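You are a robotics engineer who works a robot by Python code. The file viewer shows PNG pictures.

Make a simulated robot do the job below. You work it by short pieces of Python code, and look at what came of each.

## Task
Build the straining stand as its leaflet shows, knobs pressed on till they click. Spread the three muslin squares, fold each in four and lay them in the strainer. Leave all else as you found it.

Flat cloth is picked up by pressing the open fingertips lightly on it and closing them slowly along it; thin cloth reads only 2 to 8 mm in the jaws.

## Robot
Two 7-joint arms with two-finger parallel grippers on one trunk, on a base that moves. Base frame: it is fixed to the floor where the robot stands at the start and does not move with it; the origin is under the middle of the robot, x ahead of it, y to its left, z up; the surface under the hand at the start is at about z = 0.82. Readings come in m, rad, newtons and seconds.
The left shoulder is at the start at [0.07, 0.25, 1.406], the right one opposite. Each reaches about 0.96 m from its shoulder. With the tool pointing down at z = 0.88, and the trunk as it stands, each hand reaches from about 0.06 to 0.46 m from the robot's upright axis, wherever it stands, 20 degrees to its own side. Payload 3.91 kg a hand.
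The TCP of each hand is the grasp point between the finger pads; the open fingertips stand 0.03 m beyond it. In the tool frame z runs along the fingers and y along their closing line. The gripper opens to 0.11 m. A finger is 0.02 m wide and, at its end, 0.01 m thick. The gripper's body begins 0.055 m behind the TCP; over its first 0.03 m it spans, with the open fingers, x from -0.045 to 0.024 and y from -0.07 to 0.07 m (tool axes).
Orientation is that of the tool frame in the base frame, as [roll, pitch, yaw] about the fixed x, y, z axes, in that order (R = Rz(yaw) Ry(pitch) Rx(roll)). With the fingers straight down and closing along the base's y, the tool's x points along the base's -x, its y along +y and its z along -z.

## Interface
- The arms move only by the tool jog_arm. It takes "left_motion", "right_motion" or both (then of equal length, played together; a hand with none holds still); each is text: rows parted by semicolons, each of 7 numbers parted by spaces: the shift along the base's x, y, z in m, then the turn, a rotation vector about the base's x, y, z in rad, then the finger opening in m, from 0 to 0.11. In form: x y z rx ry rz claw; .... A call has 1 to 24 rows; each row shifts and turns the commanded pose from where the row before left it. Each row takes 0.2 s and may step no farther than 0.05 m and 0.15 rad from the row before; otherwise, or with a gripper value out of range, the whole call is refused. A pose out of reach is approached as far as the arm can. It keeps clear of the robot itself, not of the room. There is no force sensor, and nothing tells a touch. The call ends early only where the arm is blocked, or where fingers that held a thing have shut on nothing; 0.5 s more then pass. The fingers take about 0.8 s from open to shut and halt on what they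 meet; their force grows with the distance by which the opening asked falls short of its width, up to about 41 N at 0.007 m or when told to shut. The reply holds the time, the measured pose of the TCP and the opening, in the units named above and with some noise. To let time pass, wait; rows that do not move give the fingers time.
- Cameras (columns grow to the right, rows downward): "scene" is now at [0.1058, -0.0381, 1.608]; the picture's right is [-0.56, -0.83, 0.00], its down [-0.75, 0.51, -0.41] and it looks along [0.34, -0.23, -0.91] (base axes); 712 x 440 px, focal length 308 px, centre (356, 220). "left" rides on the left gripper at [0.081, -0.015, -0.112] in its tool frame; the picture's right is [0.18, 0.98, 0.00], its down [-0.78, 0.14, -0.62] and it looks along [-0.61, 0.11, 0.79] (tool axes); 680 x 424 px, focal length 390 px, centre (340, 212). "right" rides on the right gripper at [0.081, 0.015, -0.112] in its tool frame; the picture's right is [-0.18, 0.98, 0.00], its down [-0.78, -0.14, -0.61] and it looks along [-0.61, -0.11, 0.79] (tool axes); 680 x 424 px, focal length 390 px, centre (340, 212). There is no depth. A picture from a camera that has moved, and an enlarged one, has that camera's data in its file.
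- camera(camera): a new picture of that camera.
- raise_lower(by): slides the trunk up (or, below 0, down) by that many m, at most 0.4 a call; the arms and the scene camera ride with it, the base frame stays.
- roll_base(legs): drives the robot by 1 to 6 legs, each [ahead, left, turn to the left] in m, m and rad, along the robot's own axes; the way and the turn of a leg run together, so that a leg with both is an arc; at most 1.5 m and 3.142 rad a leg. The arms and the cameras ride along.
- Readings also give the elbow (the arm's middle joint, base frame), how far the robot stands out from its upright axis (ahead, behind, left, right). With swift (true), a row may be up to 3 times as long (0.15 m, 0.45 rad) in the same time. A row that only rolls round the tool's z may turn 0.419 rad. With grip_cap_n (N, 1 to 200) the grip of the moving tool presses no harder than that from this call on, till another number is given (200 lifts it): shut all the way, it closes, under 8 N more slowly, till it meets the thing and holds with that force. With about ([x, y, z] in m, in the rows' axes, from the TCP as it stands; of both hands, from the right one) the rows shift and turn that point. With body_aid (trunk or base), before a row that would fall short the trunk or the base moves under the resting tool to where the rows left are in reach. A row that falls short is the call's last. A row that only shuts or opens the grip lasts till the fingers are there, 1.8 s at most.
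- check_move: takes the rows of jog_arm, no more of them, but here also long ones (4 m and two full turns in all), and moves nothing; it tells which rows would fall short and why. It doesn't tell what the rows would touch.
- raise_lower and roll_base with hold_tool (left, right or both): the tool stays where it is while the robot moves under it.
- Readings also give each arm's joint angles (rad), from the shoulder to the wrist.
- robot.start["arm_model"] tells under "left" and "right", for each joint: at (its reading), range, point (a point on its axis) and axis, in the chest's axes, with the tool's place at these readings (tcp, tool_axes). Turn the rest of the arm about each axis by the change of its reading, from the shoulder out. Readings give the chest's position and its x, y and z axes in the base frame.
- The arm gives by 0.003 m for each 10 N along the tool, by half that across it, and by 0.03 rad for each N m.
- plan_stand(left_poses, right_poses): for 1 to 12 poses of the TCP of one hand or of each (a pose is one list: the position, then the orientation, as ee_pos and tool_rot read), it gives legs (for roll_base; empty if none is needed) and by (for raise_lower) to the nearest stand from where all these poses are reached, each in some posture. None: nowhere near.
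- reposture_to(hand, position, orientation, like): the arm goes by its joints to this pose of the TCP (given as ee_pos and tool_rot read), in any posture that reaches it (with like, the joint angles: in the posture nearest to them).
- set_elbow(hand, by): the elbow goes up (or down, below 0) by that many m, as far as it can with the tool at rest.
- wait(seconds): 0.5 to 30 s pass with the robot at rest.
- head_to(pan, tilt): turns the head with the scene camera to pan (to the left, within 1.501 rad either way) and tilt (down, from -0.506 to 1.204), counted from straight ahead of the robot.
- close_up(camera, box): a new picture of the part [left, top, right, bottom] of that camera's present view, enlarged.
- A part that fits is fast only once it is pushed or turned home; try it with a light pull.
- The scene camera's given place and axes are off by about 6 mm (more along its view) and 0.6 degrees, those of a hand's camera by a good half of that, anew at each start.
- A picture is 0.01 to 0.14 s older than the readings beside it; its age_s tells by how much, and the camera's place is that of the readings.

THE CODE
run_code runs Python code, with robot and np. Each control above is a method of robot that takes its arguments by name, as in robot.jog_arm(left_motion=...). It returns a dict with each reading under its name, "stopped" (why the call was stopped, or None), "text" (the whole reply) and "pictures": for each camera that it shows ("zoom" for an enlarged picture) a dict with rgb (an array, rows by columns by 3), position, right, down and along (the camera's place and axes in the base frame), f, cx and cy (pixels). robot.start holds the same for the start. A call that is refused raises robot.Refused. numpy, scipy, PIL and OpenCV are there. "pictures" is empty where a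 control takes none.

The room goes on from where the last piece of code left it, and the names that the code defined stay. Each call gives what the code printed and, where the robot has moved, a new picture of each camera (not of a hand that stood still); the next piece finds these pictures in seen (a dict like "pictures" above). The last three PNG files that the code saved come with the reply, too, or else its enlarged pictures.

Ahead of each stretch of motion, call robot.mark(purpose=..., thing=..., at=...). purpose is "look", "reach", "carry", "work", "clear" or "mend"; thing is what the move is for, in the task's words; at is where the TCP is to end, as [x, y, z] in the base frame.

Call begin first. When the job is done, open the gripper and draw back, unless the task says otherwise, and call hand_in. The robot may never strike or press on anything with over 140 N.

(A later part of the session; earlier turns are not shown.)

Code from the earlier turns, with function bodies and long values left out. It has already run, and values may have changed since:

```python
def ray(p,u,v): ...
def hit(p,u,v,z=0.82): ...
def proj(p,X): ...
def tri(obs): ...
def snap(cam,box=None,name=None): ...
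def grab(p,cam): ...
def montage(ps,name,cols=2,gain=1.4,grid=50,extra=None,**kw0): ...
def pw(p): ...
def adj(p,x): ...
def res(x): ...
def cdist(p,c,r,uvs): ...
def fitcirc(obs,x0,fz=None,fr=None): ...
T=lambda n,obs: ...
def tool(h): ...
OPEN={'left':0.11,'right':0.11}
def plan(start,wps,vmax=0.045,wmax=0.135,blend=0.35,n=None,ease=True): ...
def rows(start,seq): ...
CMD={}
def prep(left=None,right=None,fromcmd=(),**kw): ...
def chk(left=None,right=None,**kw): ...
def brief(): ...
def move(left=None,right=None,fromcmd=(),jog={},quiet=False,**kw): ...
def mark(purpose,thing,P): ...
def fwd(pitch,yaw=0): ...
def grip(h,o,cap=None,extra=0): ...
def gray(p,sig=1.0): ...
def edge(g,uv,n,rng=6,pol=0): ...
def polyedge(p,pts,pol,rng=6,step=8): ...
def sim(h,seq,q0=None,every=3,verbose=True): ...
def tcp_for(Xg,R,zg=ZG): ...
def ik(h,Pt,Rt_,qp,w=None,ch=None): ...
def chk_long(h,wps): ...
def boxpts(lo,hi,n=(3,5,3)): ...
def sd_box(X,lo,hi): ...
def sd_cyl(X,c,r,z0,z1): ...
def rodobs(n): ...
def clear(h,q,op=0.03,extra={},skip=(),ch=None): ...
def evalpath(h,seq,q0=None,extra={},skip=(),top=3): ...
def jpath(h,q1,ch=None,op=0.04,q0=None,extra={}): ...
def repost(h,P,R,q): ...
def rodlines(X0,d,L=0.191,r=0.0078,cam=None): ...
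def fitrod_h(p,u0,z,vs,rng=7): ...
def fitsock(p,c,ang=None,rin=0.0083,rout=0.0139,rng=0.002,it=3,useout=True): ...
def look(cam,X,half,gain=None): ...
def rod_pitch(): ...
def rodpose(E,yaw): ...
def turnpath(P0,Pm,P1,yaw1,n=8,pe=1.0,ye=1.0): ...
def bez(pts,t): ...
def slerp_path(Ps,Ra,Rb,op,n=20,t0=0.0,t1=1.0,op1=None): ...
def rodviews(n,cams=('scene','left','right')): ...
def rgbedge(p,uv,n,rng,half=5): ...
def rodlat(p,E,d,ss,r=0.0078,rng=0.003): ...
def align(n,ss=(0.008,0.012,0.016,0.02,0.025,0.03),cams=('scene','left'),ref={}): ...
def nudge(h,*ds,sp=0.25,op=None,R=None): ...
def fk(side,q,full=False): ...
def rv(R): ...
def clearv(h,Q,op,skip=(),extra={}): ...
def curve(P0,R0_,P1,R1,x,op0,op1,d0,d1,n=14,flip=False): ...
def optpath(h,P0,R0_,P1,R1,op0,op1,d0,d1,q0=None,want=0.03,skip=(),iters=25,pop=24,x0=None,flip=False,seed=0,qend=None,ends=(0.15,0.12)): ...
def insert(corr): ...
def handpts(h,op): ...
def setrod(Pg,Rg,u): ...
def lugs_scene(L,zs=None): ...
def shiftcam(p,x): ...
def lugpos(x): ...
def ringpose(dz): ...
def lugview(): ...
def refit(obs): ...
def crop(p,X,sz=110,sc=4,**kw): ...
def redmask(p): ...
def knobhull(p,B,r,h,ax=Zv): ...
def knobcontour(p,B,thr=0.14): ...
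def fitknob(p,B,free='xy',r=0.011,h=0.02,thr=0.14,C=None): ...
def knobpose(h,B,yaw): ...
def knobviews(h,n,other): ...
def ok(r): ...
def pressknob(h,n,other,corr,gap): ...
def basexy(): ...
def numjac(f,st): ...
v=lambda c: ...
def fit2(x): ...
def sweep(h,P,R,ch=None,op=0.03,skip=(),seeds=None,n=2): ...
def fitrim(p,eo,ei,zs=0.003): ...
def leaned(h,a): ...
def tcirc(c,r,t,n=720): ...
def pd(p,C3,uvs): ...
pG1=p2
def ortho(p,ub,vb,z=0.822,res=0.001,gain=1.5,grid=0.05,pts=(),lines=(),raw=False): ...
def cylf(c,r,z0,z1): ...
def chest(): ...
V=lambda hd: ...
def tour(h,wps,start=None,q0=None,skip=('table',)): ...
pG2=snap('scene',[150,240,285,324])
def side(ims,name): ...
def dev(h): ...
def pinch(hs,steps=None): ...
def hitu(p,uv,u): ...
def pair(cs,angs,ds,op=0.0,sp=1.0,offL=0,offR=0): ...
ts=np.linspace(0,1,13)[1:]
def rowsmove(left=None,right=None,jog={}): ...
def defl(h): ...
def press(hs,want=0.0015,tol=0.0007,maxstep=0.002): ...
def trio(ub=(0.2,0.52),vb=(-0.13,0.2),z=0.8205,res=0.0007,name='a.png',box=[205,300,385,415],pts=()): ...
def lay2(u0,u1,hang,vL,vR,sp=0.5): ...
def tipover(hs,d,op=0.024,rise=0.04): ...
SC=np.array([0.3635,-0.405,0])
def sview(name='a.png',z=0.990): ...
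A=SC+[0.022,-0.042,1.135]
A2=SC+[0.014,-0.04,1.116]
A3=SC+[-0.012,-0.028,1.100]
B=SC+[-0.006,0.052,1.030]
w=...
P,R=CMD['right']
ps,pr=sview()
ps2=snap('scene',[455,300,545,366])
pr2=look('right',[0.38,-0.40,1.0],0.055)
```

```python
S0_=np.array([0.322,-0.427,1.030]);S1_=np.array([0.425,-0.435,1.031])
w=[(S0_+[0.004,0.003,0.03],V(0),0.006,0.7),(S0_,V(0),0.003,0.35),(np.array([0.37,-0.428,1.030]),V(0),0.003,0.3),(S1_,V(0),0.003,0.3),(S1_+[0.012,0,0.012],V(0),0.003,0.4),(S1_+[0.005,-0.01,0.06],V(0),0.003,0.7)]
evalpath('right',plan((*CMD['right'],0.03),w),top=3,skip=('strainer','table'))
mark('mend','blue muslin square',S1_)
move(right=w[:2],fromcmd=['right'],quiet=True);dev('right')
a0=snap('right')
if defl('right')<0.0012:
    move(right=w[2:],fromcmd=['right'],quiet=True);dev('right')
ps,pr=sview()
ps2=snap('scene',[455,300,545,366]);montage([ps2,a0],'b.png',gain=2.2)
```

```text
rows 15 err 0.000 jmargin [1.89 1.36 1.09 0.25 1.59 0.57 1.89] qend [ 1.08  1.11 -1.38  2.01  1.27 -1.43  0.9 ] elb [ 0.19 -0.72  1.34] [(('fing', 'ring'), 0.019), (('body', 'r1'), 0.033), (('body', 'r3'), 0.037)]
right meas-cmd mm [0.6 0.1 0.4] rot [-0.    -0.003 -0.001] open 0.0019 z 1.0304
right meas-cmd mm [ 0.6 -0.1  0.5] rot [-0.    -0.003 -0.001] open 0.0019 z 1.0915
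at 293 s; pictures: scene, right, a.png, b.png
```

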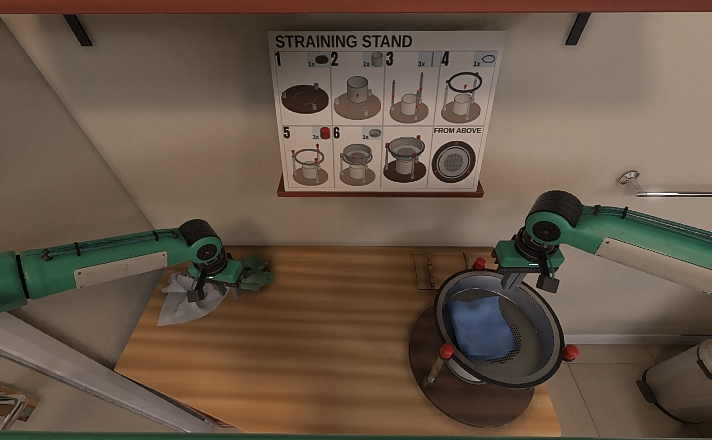

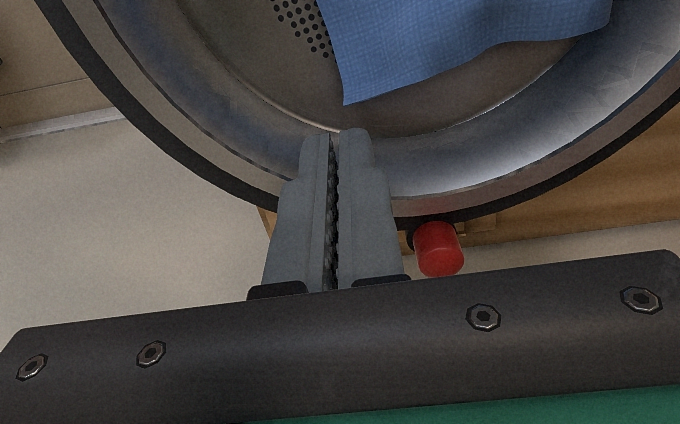

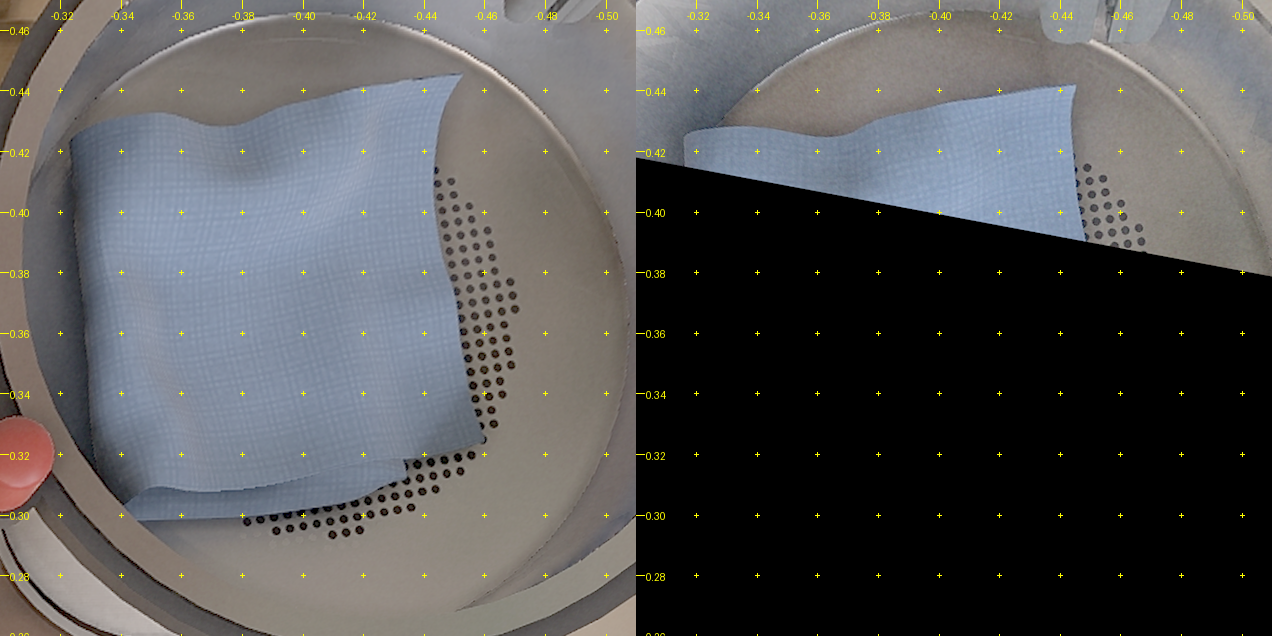

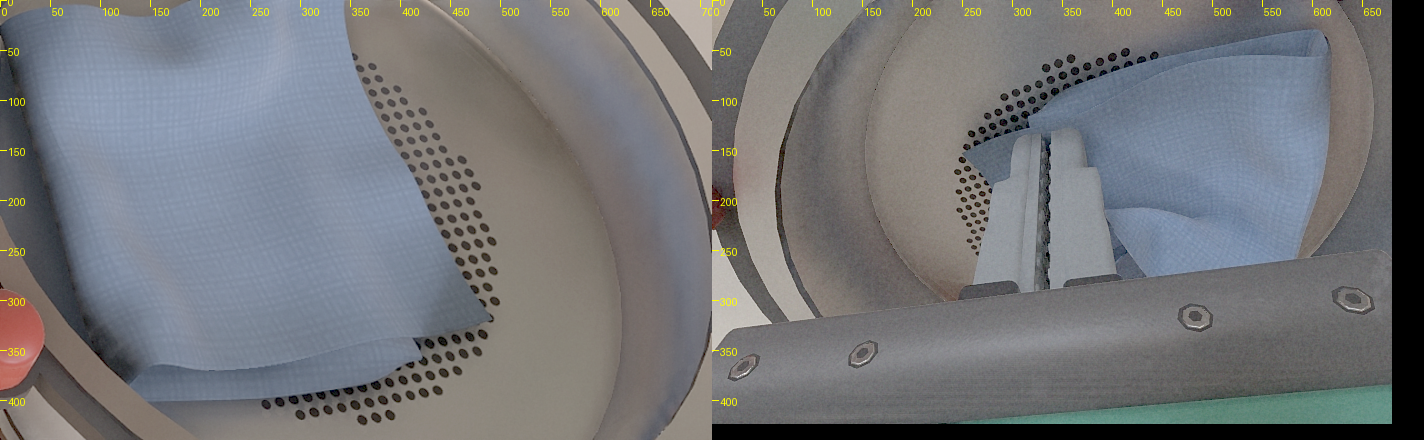

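```python
g1=snap('left',[280,140,520,290]);g2=snap('left',[400,20,680,240]);g3=snap('scene',[150,240,285,324])
montage([g1,g2,pG1,pG2],'a.png',gain=1.8)
print(hit(pG2,329,175,0.822),hit(pG2,652,218,0.822),hit(pG2,360,218,0.822),hit(pG2,410,125,0.822))
side([ortho(pG2,(0.42,0.72),(0.12,0.52),z=0.823,res=0.0005,grid=0.02,gain=1.8)],'b.png')
```

```text
[0.6096 0.3467 0.822 ] [0.5814 0.1449 0.822 ] [0.5798 0.3183 0.822 ] [0.6464 0.3084 0.822 ]
at 293 s; pictures: a.png, b.png
```

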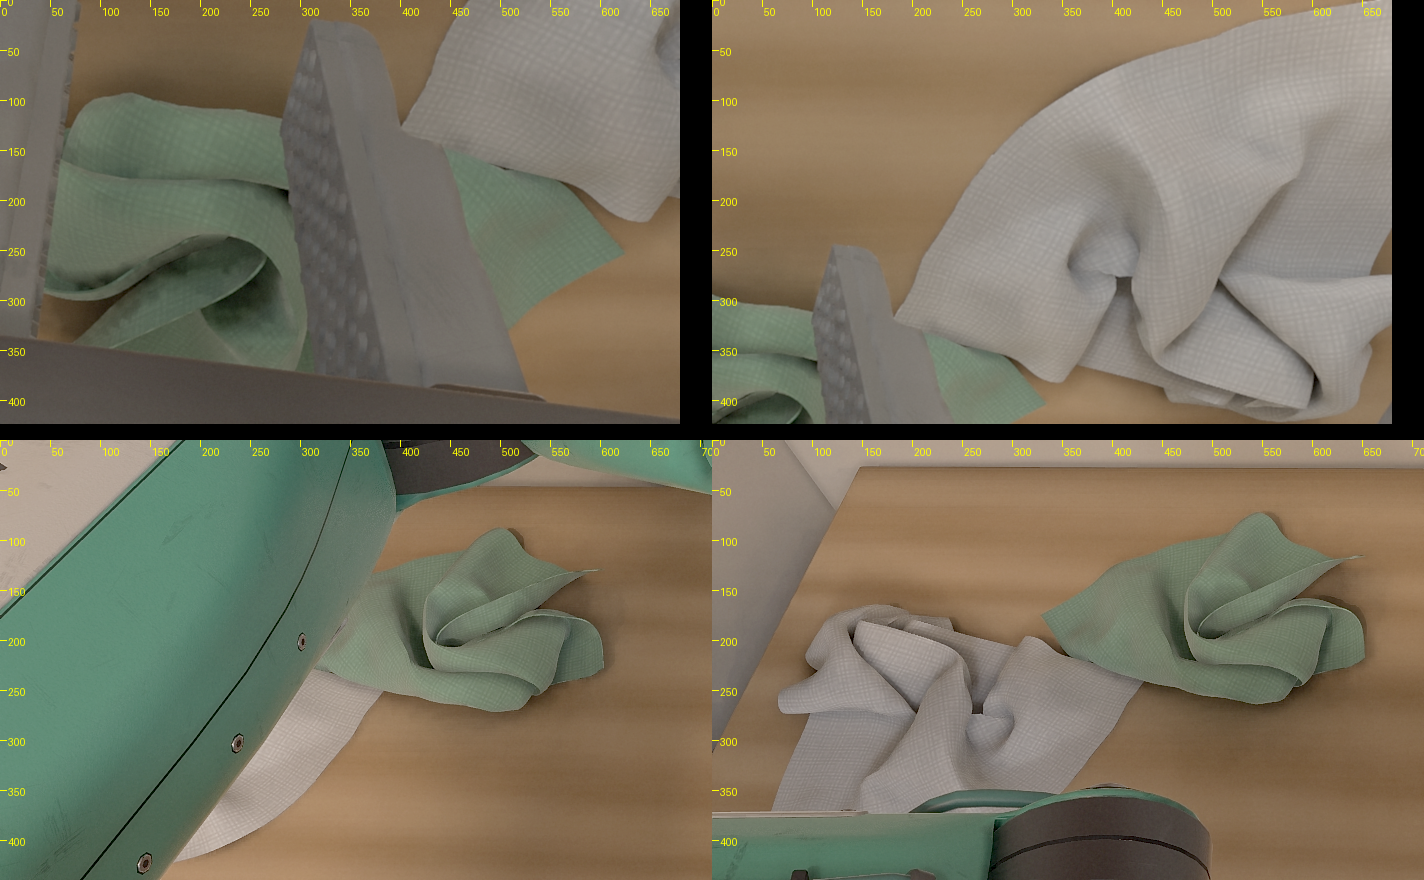

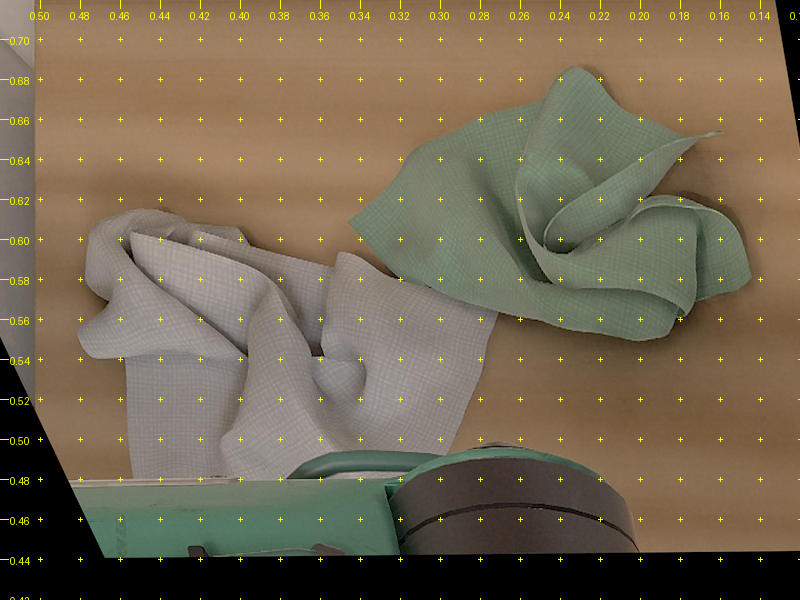

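```python
print(hit(g1,623,252,0.8205),hit(pG2,329,175,0.8205),tri([(g1,(623,252)),(pG2,(329,175))]))
P0,R0_=CMD['left'];G=np.array([0.610,0.322,0.8475]);RG=V(0)
w=slerp_path([P0,P0+[0.06,0.04,0.0],G+[0,0,0.09],G+[0,0,0.03]],R0_,RG,0.034,op1=0.028,t1=0.85)
evalpath('left',plan((P0,R0_,0.034),w+[(G,RG,0.028)]),top=3,skip=('table',))
mark('reach','green muslin square',G)
move(left=w,fromcmd=['left'],quiet=True);dev('left')
pl=snap('left');ps=look('scene',[0.61,0.33,0.83],0.05)
side([ortho(q,(0.55,0.67),(0.27,0.39),z=0.8205,res=0.00025,grid=0.01,gain=1.8,pts=[G]) for q in (pl,ps)],'a.png')
```

```text
[0.6082 0.3506 0.8205] [0.6105 0.3476 0.8205] (array([0.6225, 0.3588, 0.8028]), [array([-3.1, -1.5]), array([-1.5, -0.7])])
   rows 7 err 0.000 jmargin [1.83 1.   0.9  0.66 1.35 0.86 2.39] qend [ 1.    0.6  -1.59  0.7   1.52 -1.    0.12] elb [0.3  0.34 1.24] [(('upper', 'lwall'), 0.042), (('fore', 'lwall'), 0.056), (('fore', 'wall'), 0.08)]
left meas-cmd mm [-0.1 -0.6 -0.8] rot [-0.002  0.002 -0.004] open 0.0298 z 0.8767
at 294 s; pictures: scene, left, a.png
```

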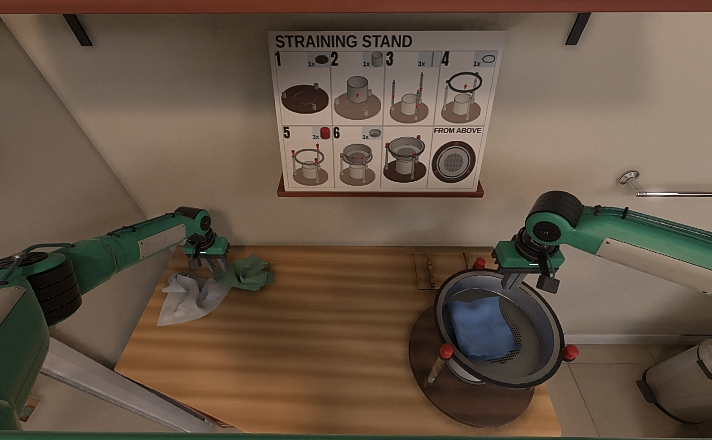

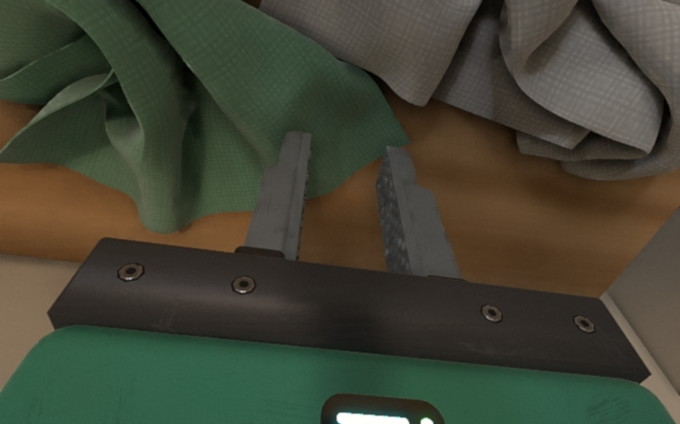

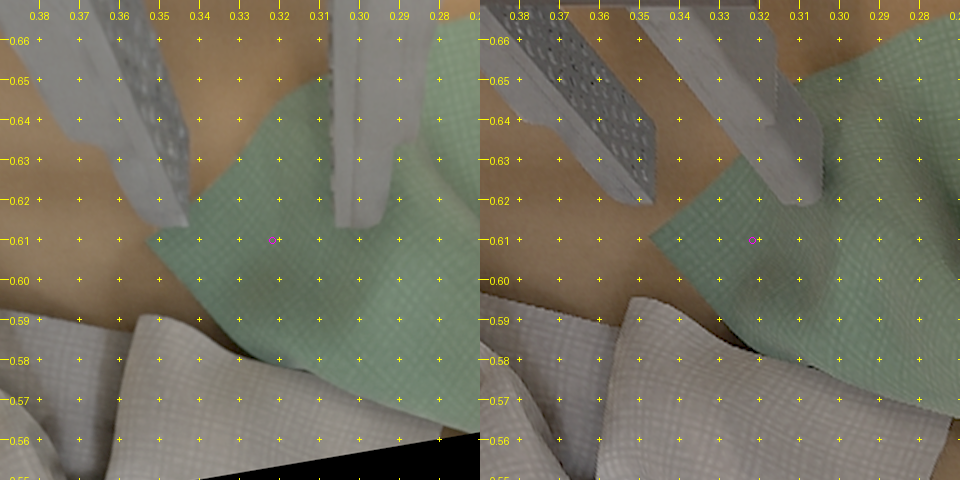

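```python
G=np.array([0.610,0.3265,0.8475]);OPEN['left']=0.03
move(left=[(G+[0,0,0.008],RG,0.03,0.5),(G,RG,0.03,0.25)],fromcmd=['left'],quiet=True)
press(['left']);a0=snap('left',[200,50,480,225])
pinch('left')
a=snap('left',[200,50,480,225])
montage([a0,a],'a.png',gain=1.8)
```

```text
left meas-cmd mm [ 1.  -1.5  2.1] rot [ 0.001  0.001 -0.003] open 0.0298 z 0.8496
left meas-cmd mm [ 0.8 -1.2  1.9] rot [ 0.003 -0.001 -0.002] open 0.0024 z 0.8494
t 301.1 None
at 301 s; pictures: scene, left, a.png
```

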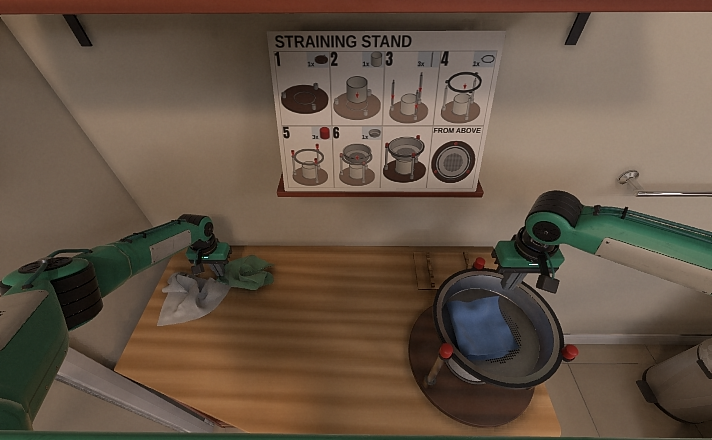

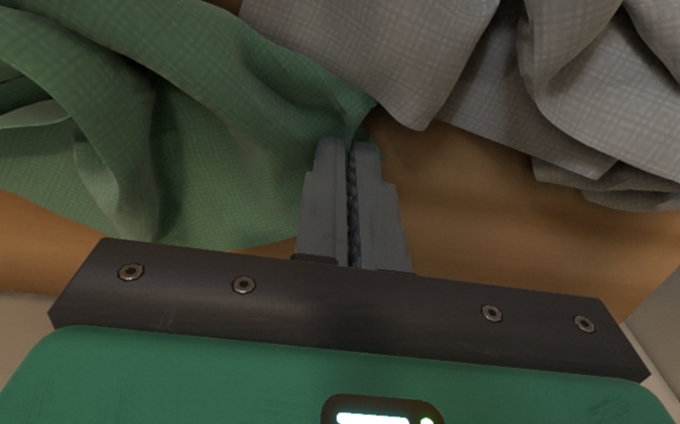

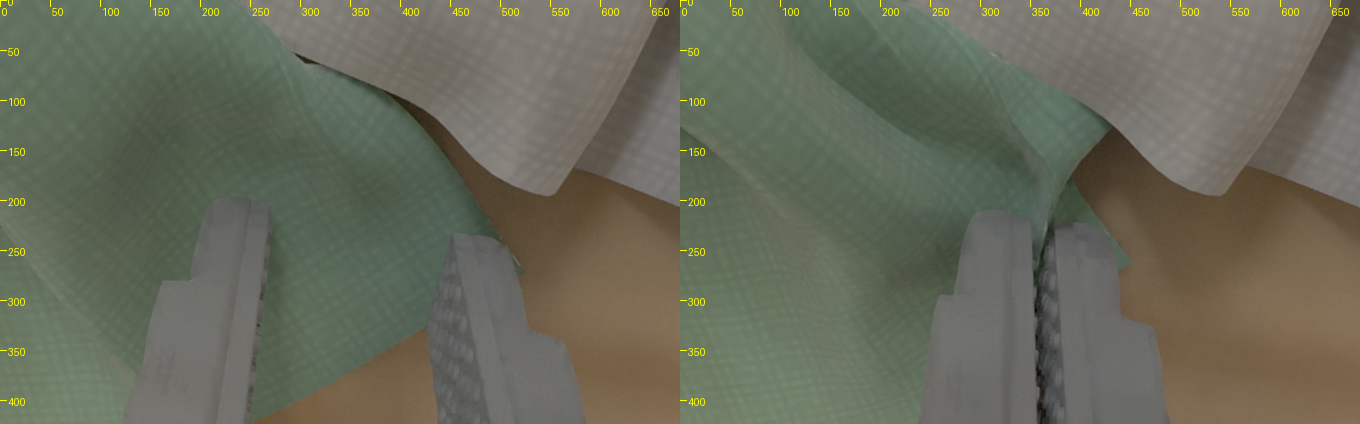

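```python
P0,R0_=CMD['left'];P1=np.array([0.47,-0.02,1.205])
w=[(P0+[0,0,0.015],R0_,0,0.4)]+slerp_path([P0+[0,0,0.015],P0+[0,-0.06,0.15],np.array([0.50,0.18,1.21]),P1],R0_,V(45),0.0,t0=0.3)
evalpath('left',plan((P0,R0_,0.0),w),top=4,skip=('table',))
r=chk(left=w)
if ok(r):
    mark('work','green muslin square',P1)
    move(left=w,fromcmd=['left'],vmax=0.034,quiet=True);dev('left')
    H1=look('scene',[0.47,-0.02,1.02],0.15);pl=snap('left');pr=snap('right')
    montage([H1,snap('left',[200,0,520,200])],'a.png',gain=1.8)
```

```text
rows 14 err 0.000 jmargin [1.54 0.98 0.98 0.61 1.38 0.38 0.91] qend [ 1.43  0.57 -1.48  1.89  1.46 -1.63  2.09] elb [0.35 0.33 1.38] [(('body', 'ledge'), 0.037), (('upper', 'lwall'), 0.058), (('body', 'leaflet'), 0.061), (('fore', 'leaflet'), 0.072)]
14 rows: every row is in reach
left meas-cmd mm [ 0.   0.4 -1.2] rot [ 0.    -0.    -0.007] open 0.0024 z 1.2038
at 309 s; pictures: scene, left, a.png
```

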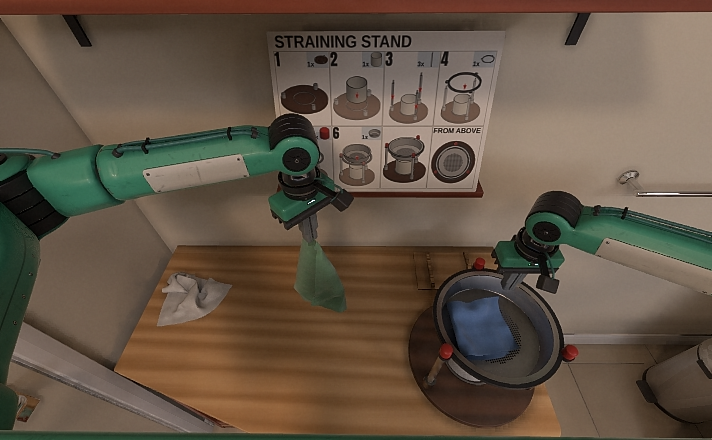

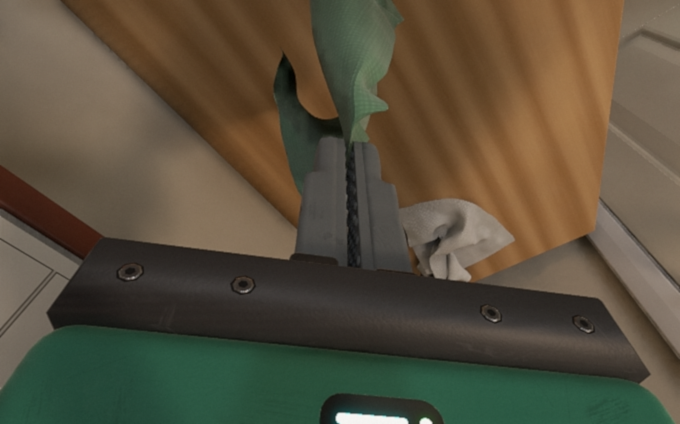

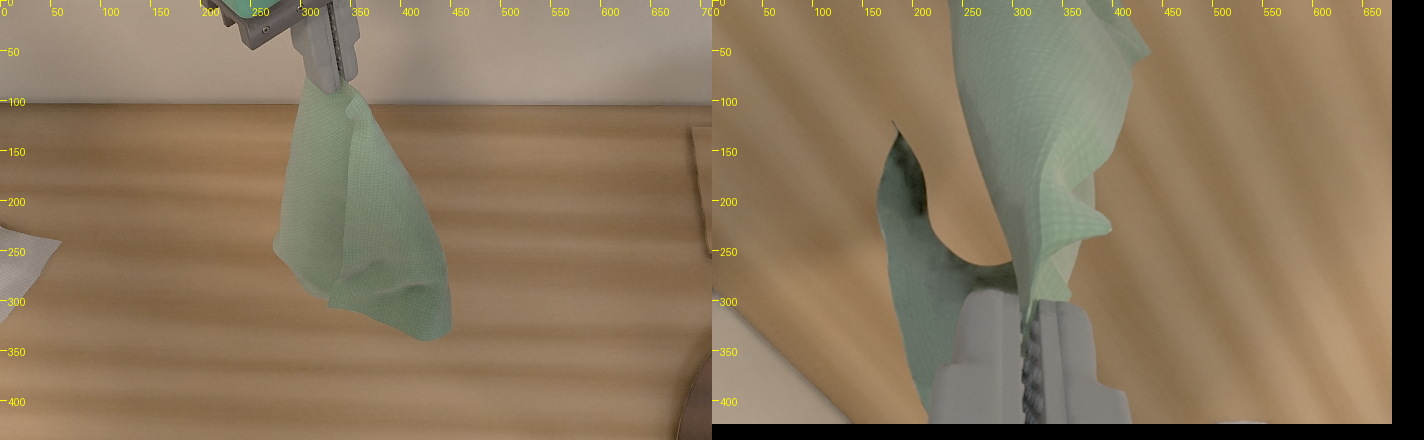

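```python
H1=look('scene',[0.47,-0.02,1.02],0.11);pz=snap('left',[200,0,520,200])
montage([H1,pz],'a.png',gain=1.8,scale=1.0)
H0=look('scene',[0.47,-0.02,1.02],0.15)
print(tri([(H0,(329,307)),(pz,(440,53))]))
o=pz['position'];d=ray(pz,181,122)
for z in (0.95,0.98,1.01): X=o+d*(z-o[2])/d[2];print(X.round(3),np.linalg.norm(X-tool('left')[0]+[0,0,0.03]).round(3),proj(H1,X).round())
```

```text
(array([ 0.4212, -0.0023,  0.9906]), [array([-1.6, -0.5]), array([-1.2, -3. ])])
[ 0.525 -0.031  0.95 ] 0.231 [399. 203.]
[ 0.517 -0.036  0.98 ] 0.2 [402. 186.]
[ 0.508 -0.04   1.01 ] 0.169 [405. 167.]
at 310 s; pictures: a.png
```

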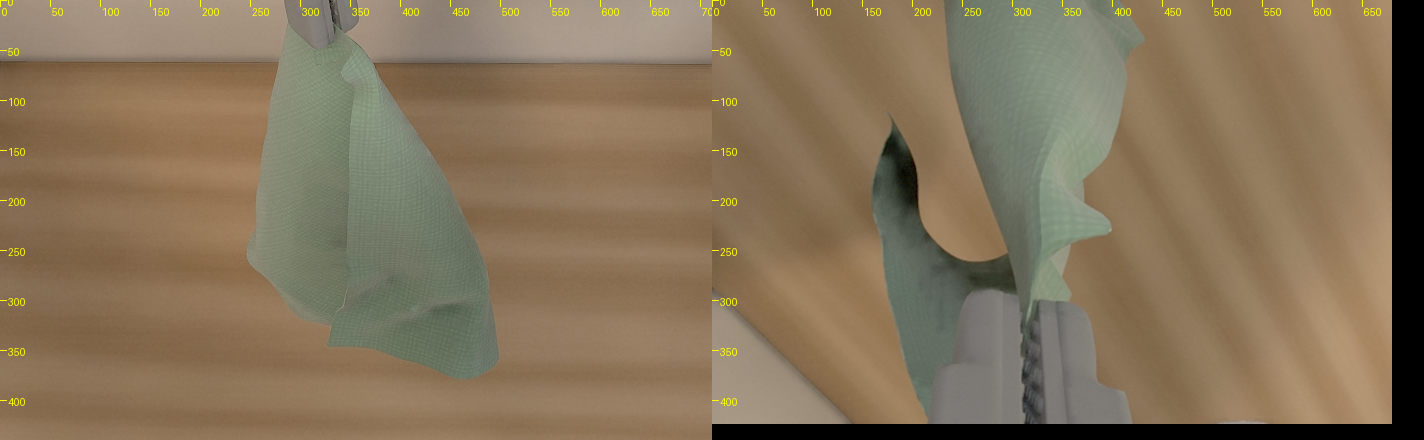

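```python
PL,RL=CMD['left'];PR,RR_=CMD['right']
TL=np.array([0.44,0.085,1.22]);TR=np.array([0.487,-0.015,1.015]);RT_=fwd(72,90)
R_=slerp_path([PR,PR+[0,0.03,0.10],np.array([0.44,-0.15,1.2]),TR+[-0.01,-0.05,0.06],TR],RR_,RT_,0.003,op1=0.04,t0=0.15,t1=0.95)
q=evalpath('right',plan((PR,RR_,0.003),R_),top=5)
L=[(TL,RL,0)]
evalpath('left',plan((PL,RL,0),L),top=3)
print('next');evalpath('right',plan((TR,RT_,0.04),[(TR+[0,0.06,-0.02],RT_,0.04),(np.array([0.45,-0.05,1.08]),fwd(30,90),0),(np.array([0.47,-0.08,1.12]),V(90),0)]),q0=q,top=5)
r=chk(left=L,right=R_)
```

```text
rows 18 err 0.000 jmargin [1.79 0.75 1.07 0.35 0.85 0.47 1.64] qend [ 0.71  0.35 -1.23  1.4   2.01 -0.61 -1.37] elb [ 0.27 -0.49  1.14] [(('fore', 'strainer'), 0.008), (('fore', 'ring'), 0.009), (('upper', 'r3'), 0.025), (('upper', 'strainer'), 0.038), (('fore', 'r3'), 0.039)]
   rows 4 err 0.000 jmargin [1.5  1.03 1.06 0.45 1.35 0.4  0.92] qend [ 1.46  0.86 -1.48  2.06  1.51 -1.61  1.98] elb [0.29 0.42 1.4 ] [(('upper', 'lwall'), 0.067), (('fore', 'shelf'), 0.072), (('wrist', 'shelf'), 0.073)]
next
   rows 12 err 0.000 jmargin [1.39 0.6  0.69 0.76 0.86 0.74 1.63] qend [ 1.57  0.2  -1.87  1.65  1.55 -1.27 -0.11] elb [ 0.41 -0.43  1.42] [(('fore', 'strainer'), 0.005), (('fore', 'ring'), 0.006), (('fore', 'r2'), 0.025), (('upper', 'r3'), 0.028), (('upper', 'strainer'), 0.032)]
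18 rows: every row is in reach
at 310 s; pictures: scene
```

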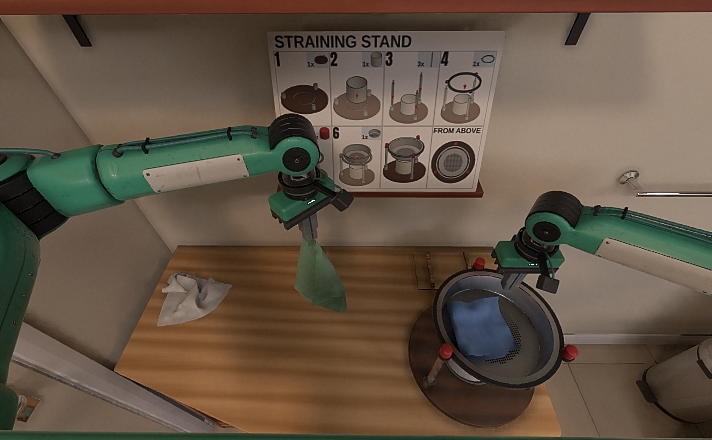

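```python
TL=np.array([0.41,0.085,1.255]);tip=TL+[0.047,-0.016,-0.225];RT_=fwd(62,90);TR=tip-0.075*RT_[:,2]+[0,0,0.01]
R_=slerp_path([PR,PR+[0,0.03,0.10],np.array([0.43,-0.15,1.22]),TR+[-0.01,-0.05,0.05],TR],RR_,RT_,0.003,op1=0.04,t0=0.15,t1=0.95)
q=evalpath('right',plan((PR,RR_,0.003),R_),top=5)
L=[(TL,RL,0)]
evalpath('left',plan((PL,RL,0),L),top=3)
print('next');evalpath('right',plan((TR,RT_,0.04),[(TR+0.06*RT_[:,2],RT_,0.04),(np.array([0.45,-0.05,1.08]),fwd(30,90),0),(np.array([0.47,-0.08,1.12]),V(90),0)]),q0=q,top=5)
r=chk(left=L,right=R_);print(TR)
```

```text
rows 17 err 0.000 jmargin [1.78 0.8  1.09 0.34 1.23 0.46 1.99] qend [ 0.96  0.4  -1.46  1.64  1.63 -0.5  -0.73] elb [ 0.32 -0.51  1.21] [(('fing', 'strainer'), 0.042), (('fing', 'ring'), 0.053), (('fing', 'r1'), 0.054), (('body', 'ledge'), 0.073), (('fore', 'ledge'), 0.08)]
   rows 4 err 0.000 jmargin [1.45 1.04 1.07 0.36 1.28 0.35 0.91] qend [ 1.51  0.89 -1.44  2.16  1.58 -1.66  2.04] elb [0.28 0.43 1.41] [(('fore', 'shelf'), 0.046), (('wrist', 'shelf'), 0.047), (('upper', 'lwall'), 0.059)]
next
   rows 11 err 0.000 jmargin [1.48 0.62 0.8  0.77 1.25 0.65 2.27] qend [ 1.49  0.22 -1.77  1.65  1.47 -1.36 -0.12] elb [ 0.41 -0.44  1.39] [(('body', 'ledge'), 0.058), (('wrist', 'ledge'), 0.075), (('fore', 'strainer'), 0.079), (('fore', 'ring'), 0.08), (('fore', 'ledge'), 0.081)]
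17 rows: every row is in reach
[0.457  0.0028 1.0752]
at 310 s; pictures: scene
```

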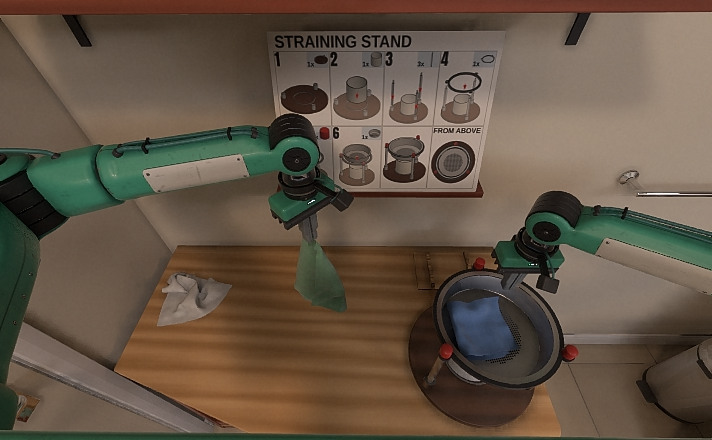

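```python
mark('reach','green muslin square',TR)
move(left=L,right=R_,fromcmd=['left','right'])
pl=snap('left',[200,0,520,200]);pr=snap('right');ps=look('scene',[0.42,0.07,1.08],0.13)
montage([pl,pr,ps],'a.png',gain=1.8)
```

```text
17 rows, t 314.9
left [0.4107 0.0862 1.254 ] z [ 0.0002 -0.0017 -1.    ] x [-0.7118 -0.7024  0.001 ] open 0.0024 q [1.504, 0.897, -1.428, 2.162, 1.585, -1.667, 2.04] elb [0.275  0.4288 1.411 ]
right [0.4576 0.0022 1.0749] z [ 0.0023  0.8822 -0.4709] x [ 0.0019 -0.4709 -0.8822] open 0.0401 q [0.956, 0.403, -1.463, 1.658, 1.602, -0.499, -0.705] elb [ 0.3206 -0.5097  1.2097]
at 316 s; pictures: scene, right, left, a.png
```

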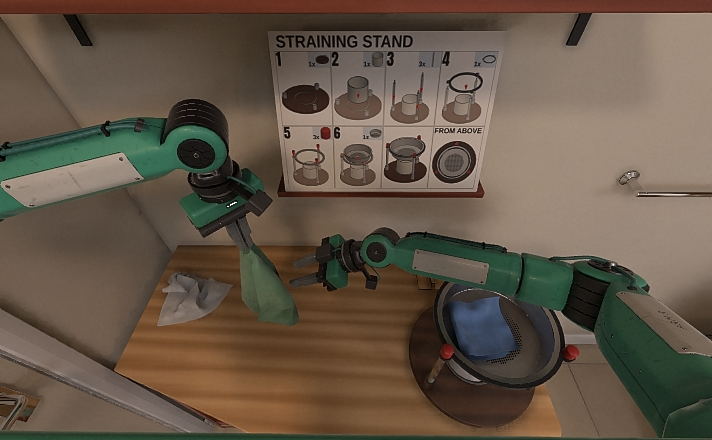

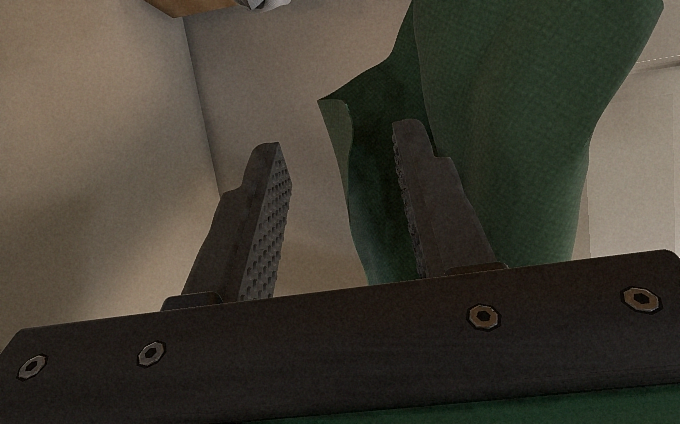

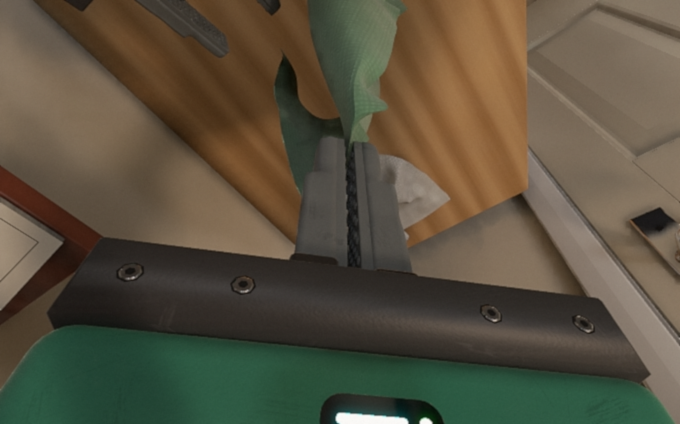

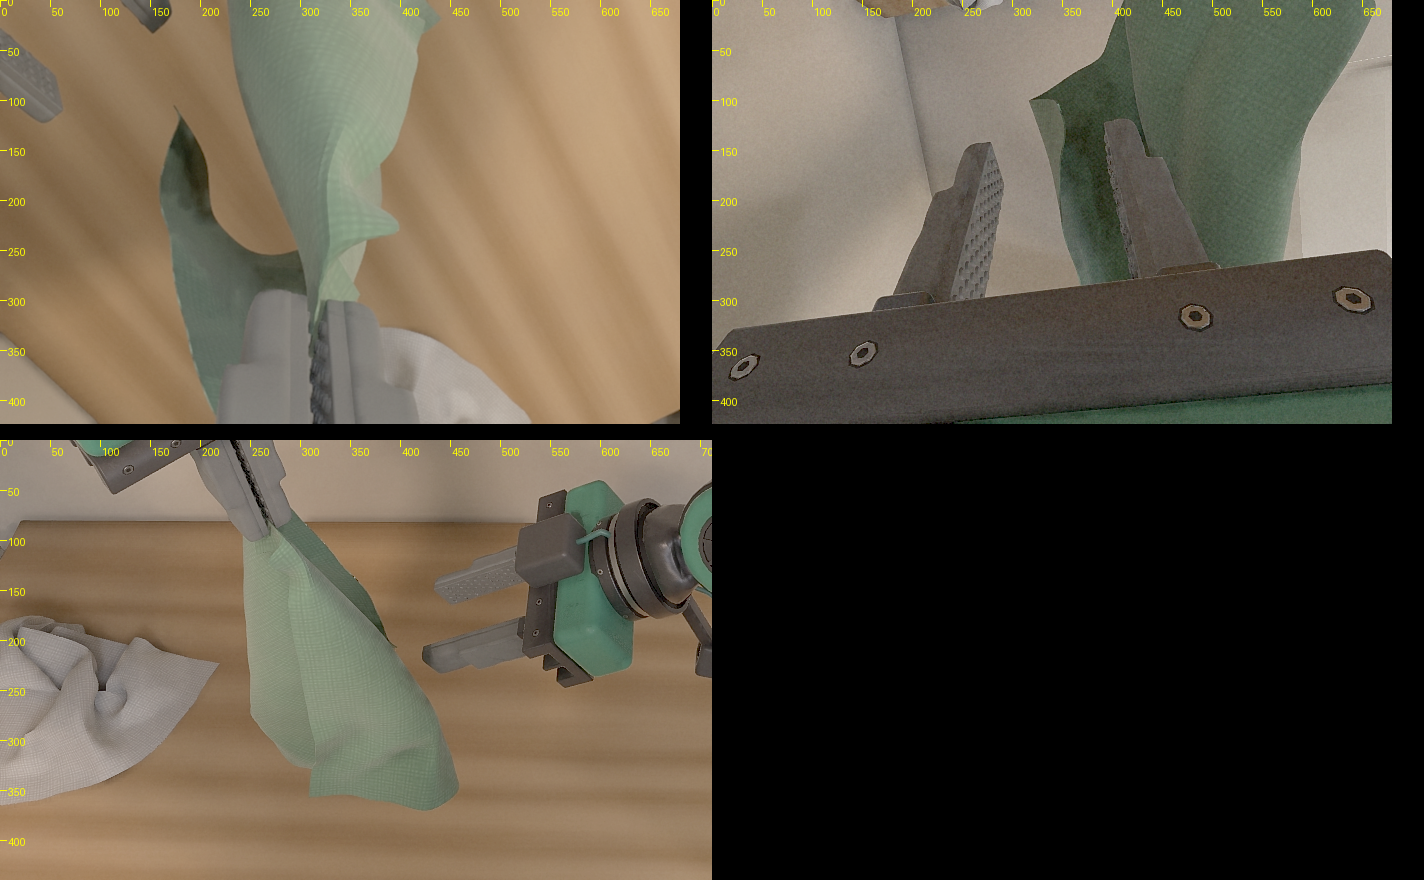

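```python
pl=snap('left',[200,0,520,200]);pr=snap('right');ps=look('scene',[0.42,0.07,1.08],0.13)
X,e=tri([(pl,(175,106)),(pr,(318,100)),(ps,(396,207))]);print(X,e,np.linalg.norm(X-tool('left')[0]+[0,0,0.03]))
print(tri([(pl,(175,106)),(pr,(318,100))]),tri([(pr,(318,100)),(ps,(396,207))]))
# edge points: intersect right-camera rays with the surface swept by the left-camera edge curve
def curve3(pa,A,pb,B):
    B=np.array(B,float);Bd=np.concatenate([B[i]+np.linspace(0,1,30)[:,None]*(B[i+1]-B[i]) for i in range(len(B)-1)]);out=[]
    for a in A:
        c=[(np.abs(np.array(e)).sum(),X) for X,e in (tri([(pa,a),(pb,tuple(b))]) for b in Bd)];c.sort(key=lambda t:t[0]);out.append(c[0])
    return out
for e,Xe in curve3(pr,[(346,105),(352,130),(348,170),(348,210),(357,250),(367,283)],ps,[(396,207),(387,198),(370,160),(355,137),(325,105),(290,80)]): print(round(e,1),Xe.round(4))
for e,Xe in curve3(pr,[(350,82),(385,60)],pl,[(175,106),(200,145),(210,180),(212,215),(240,248),(275,255)]): print('low',round(e,1),Xe.round(4))
montage([snap('right',[280,60,440,160]),look('scene',X+[0,0,0.02],0.04),snap('left',[250,40,350,130])],'a.png',gain=2.2)
```

```text
[0.4597 0.0617 1.0335] [array([-12.6,   5.5]), array([13.9, -8.1]), array([-1.3, -3.3])] 0.19815447728385488
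(array([0.4605, 0.0625, 1.0343]), [array([-13.1,   9.2]), array([12.6, -5.7])]) (array([0.4624, 0.0609, 1.0337]), [array([ 7.7, -6.8]), array([ 0.7, -7.1])])
0.2 [0.4544 0.0599 1.0403]
0.5 [0.4536 0.0627 1.0512]
0.5 [0.4585 0.0665 1.0689]
0.4 [0.4619 0.0705 1.0884]
0.5 [0.4609 0.0743 1.1099]
0.0 [0.4588 0.0788 1.1295]
low 12.9 [0.4531 0.0632 1.031 ]
low 73.6 [0.4451 0.0623 1.0273]
at 316 s; pictures: a.png
```

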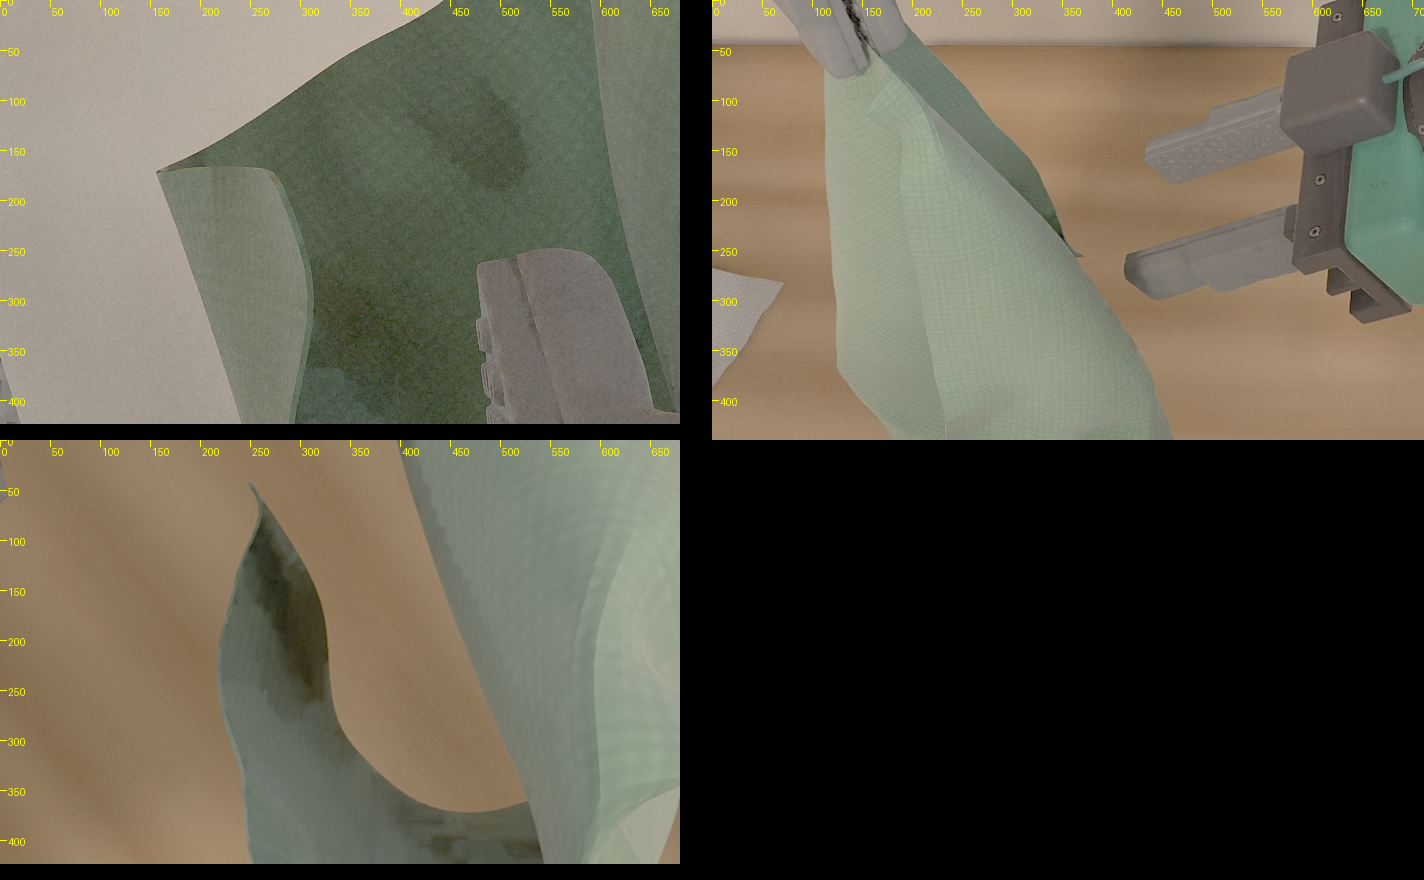

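```python
RG=fwd(72,90);G=np.array([0.4575,0.079,1.047])-0.03*RG[:,2]
w=[(G-0.03*RG[:,2],RG,0.03,0.6),(G,RG,0.03,0.4)]
evalpath('right',plan((*CMD['right'],0.04),w),top=3)
mark('reach','green muslin square',G)
move(right=w,fromcmd=['right'],quiet=True);dev('right')
a0=snap('right',[220,50,460,200]);b0=snap('left',[200,0,400,125])
montage([a0,b0],'a.png',gain=2.2)
```

```text
rows 5 err 0.000 jmargin [1.94 0.68 1.14 0.88 1.02 1.52 1.92] qend [ 0.79  0.28 -1.33  1.5   1.83 -0.48 -1.08] elb [ 0.29 -0.46  1.15] [(('upper', 'r3'), 0.041), (('fore', 'strainer'), 0.045), (('fore', 'ring'), 0.046)]
right meas-cmd mm [ 0.7  0.1 -0.7] rot [-0.     0.002 -0.005] open 0.03 z 1.0556
at 318 s; pictures: scene, right, a.png
```

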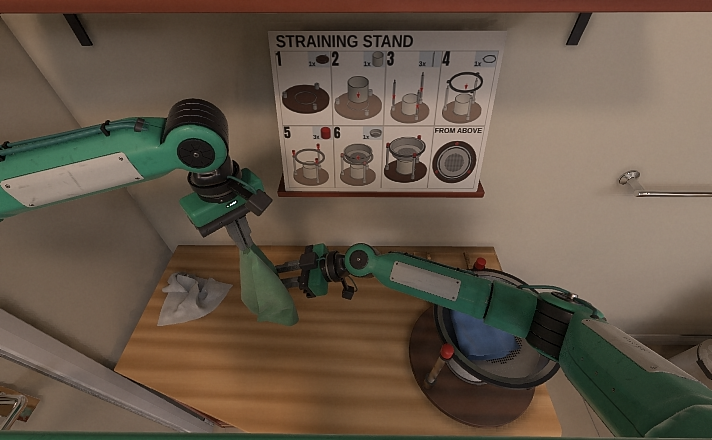

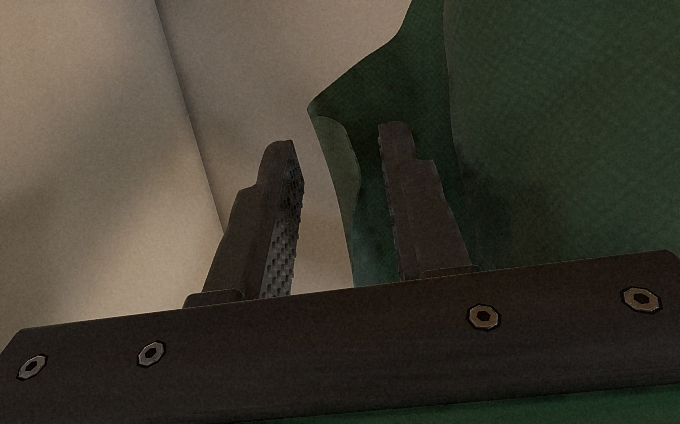

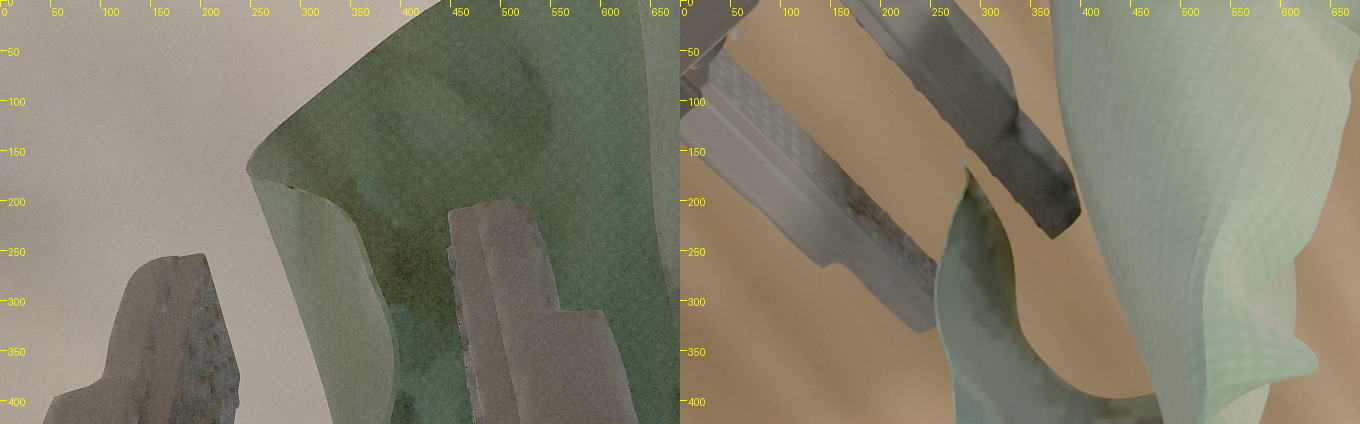

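```python
P,R=CMD['right']
rowsmove(right=[(P,R,0.014),(P,R,0.0)]);dev('right')
TLf=tool('left')[0]+0.03*tool('left')[1][:,2];TRf=tool('right')[0]+0.03*tool('right')[1][:,2]
print(TLf,TRf,np.linalg.norm(TLf-TRf))
a0=snap('right',[220,50,460,200]);b0=snap('left',[200,0,400,125])
montage([a0,b0],'a.png',gain=2.2)
```

```text
t 318.9
right meas-cmd mm [ 0.3 -0.1 -0.2] rot [-0.002 -0.004 -0.005] open 0.0017 z 1.0561
[0.4107 0.0863 1.2239] [0.458  0.0789 1.0468] 0.18346897620831187
at 319 s; pictures: scene, right, a.png
```

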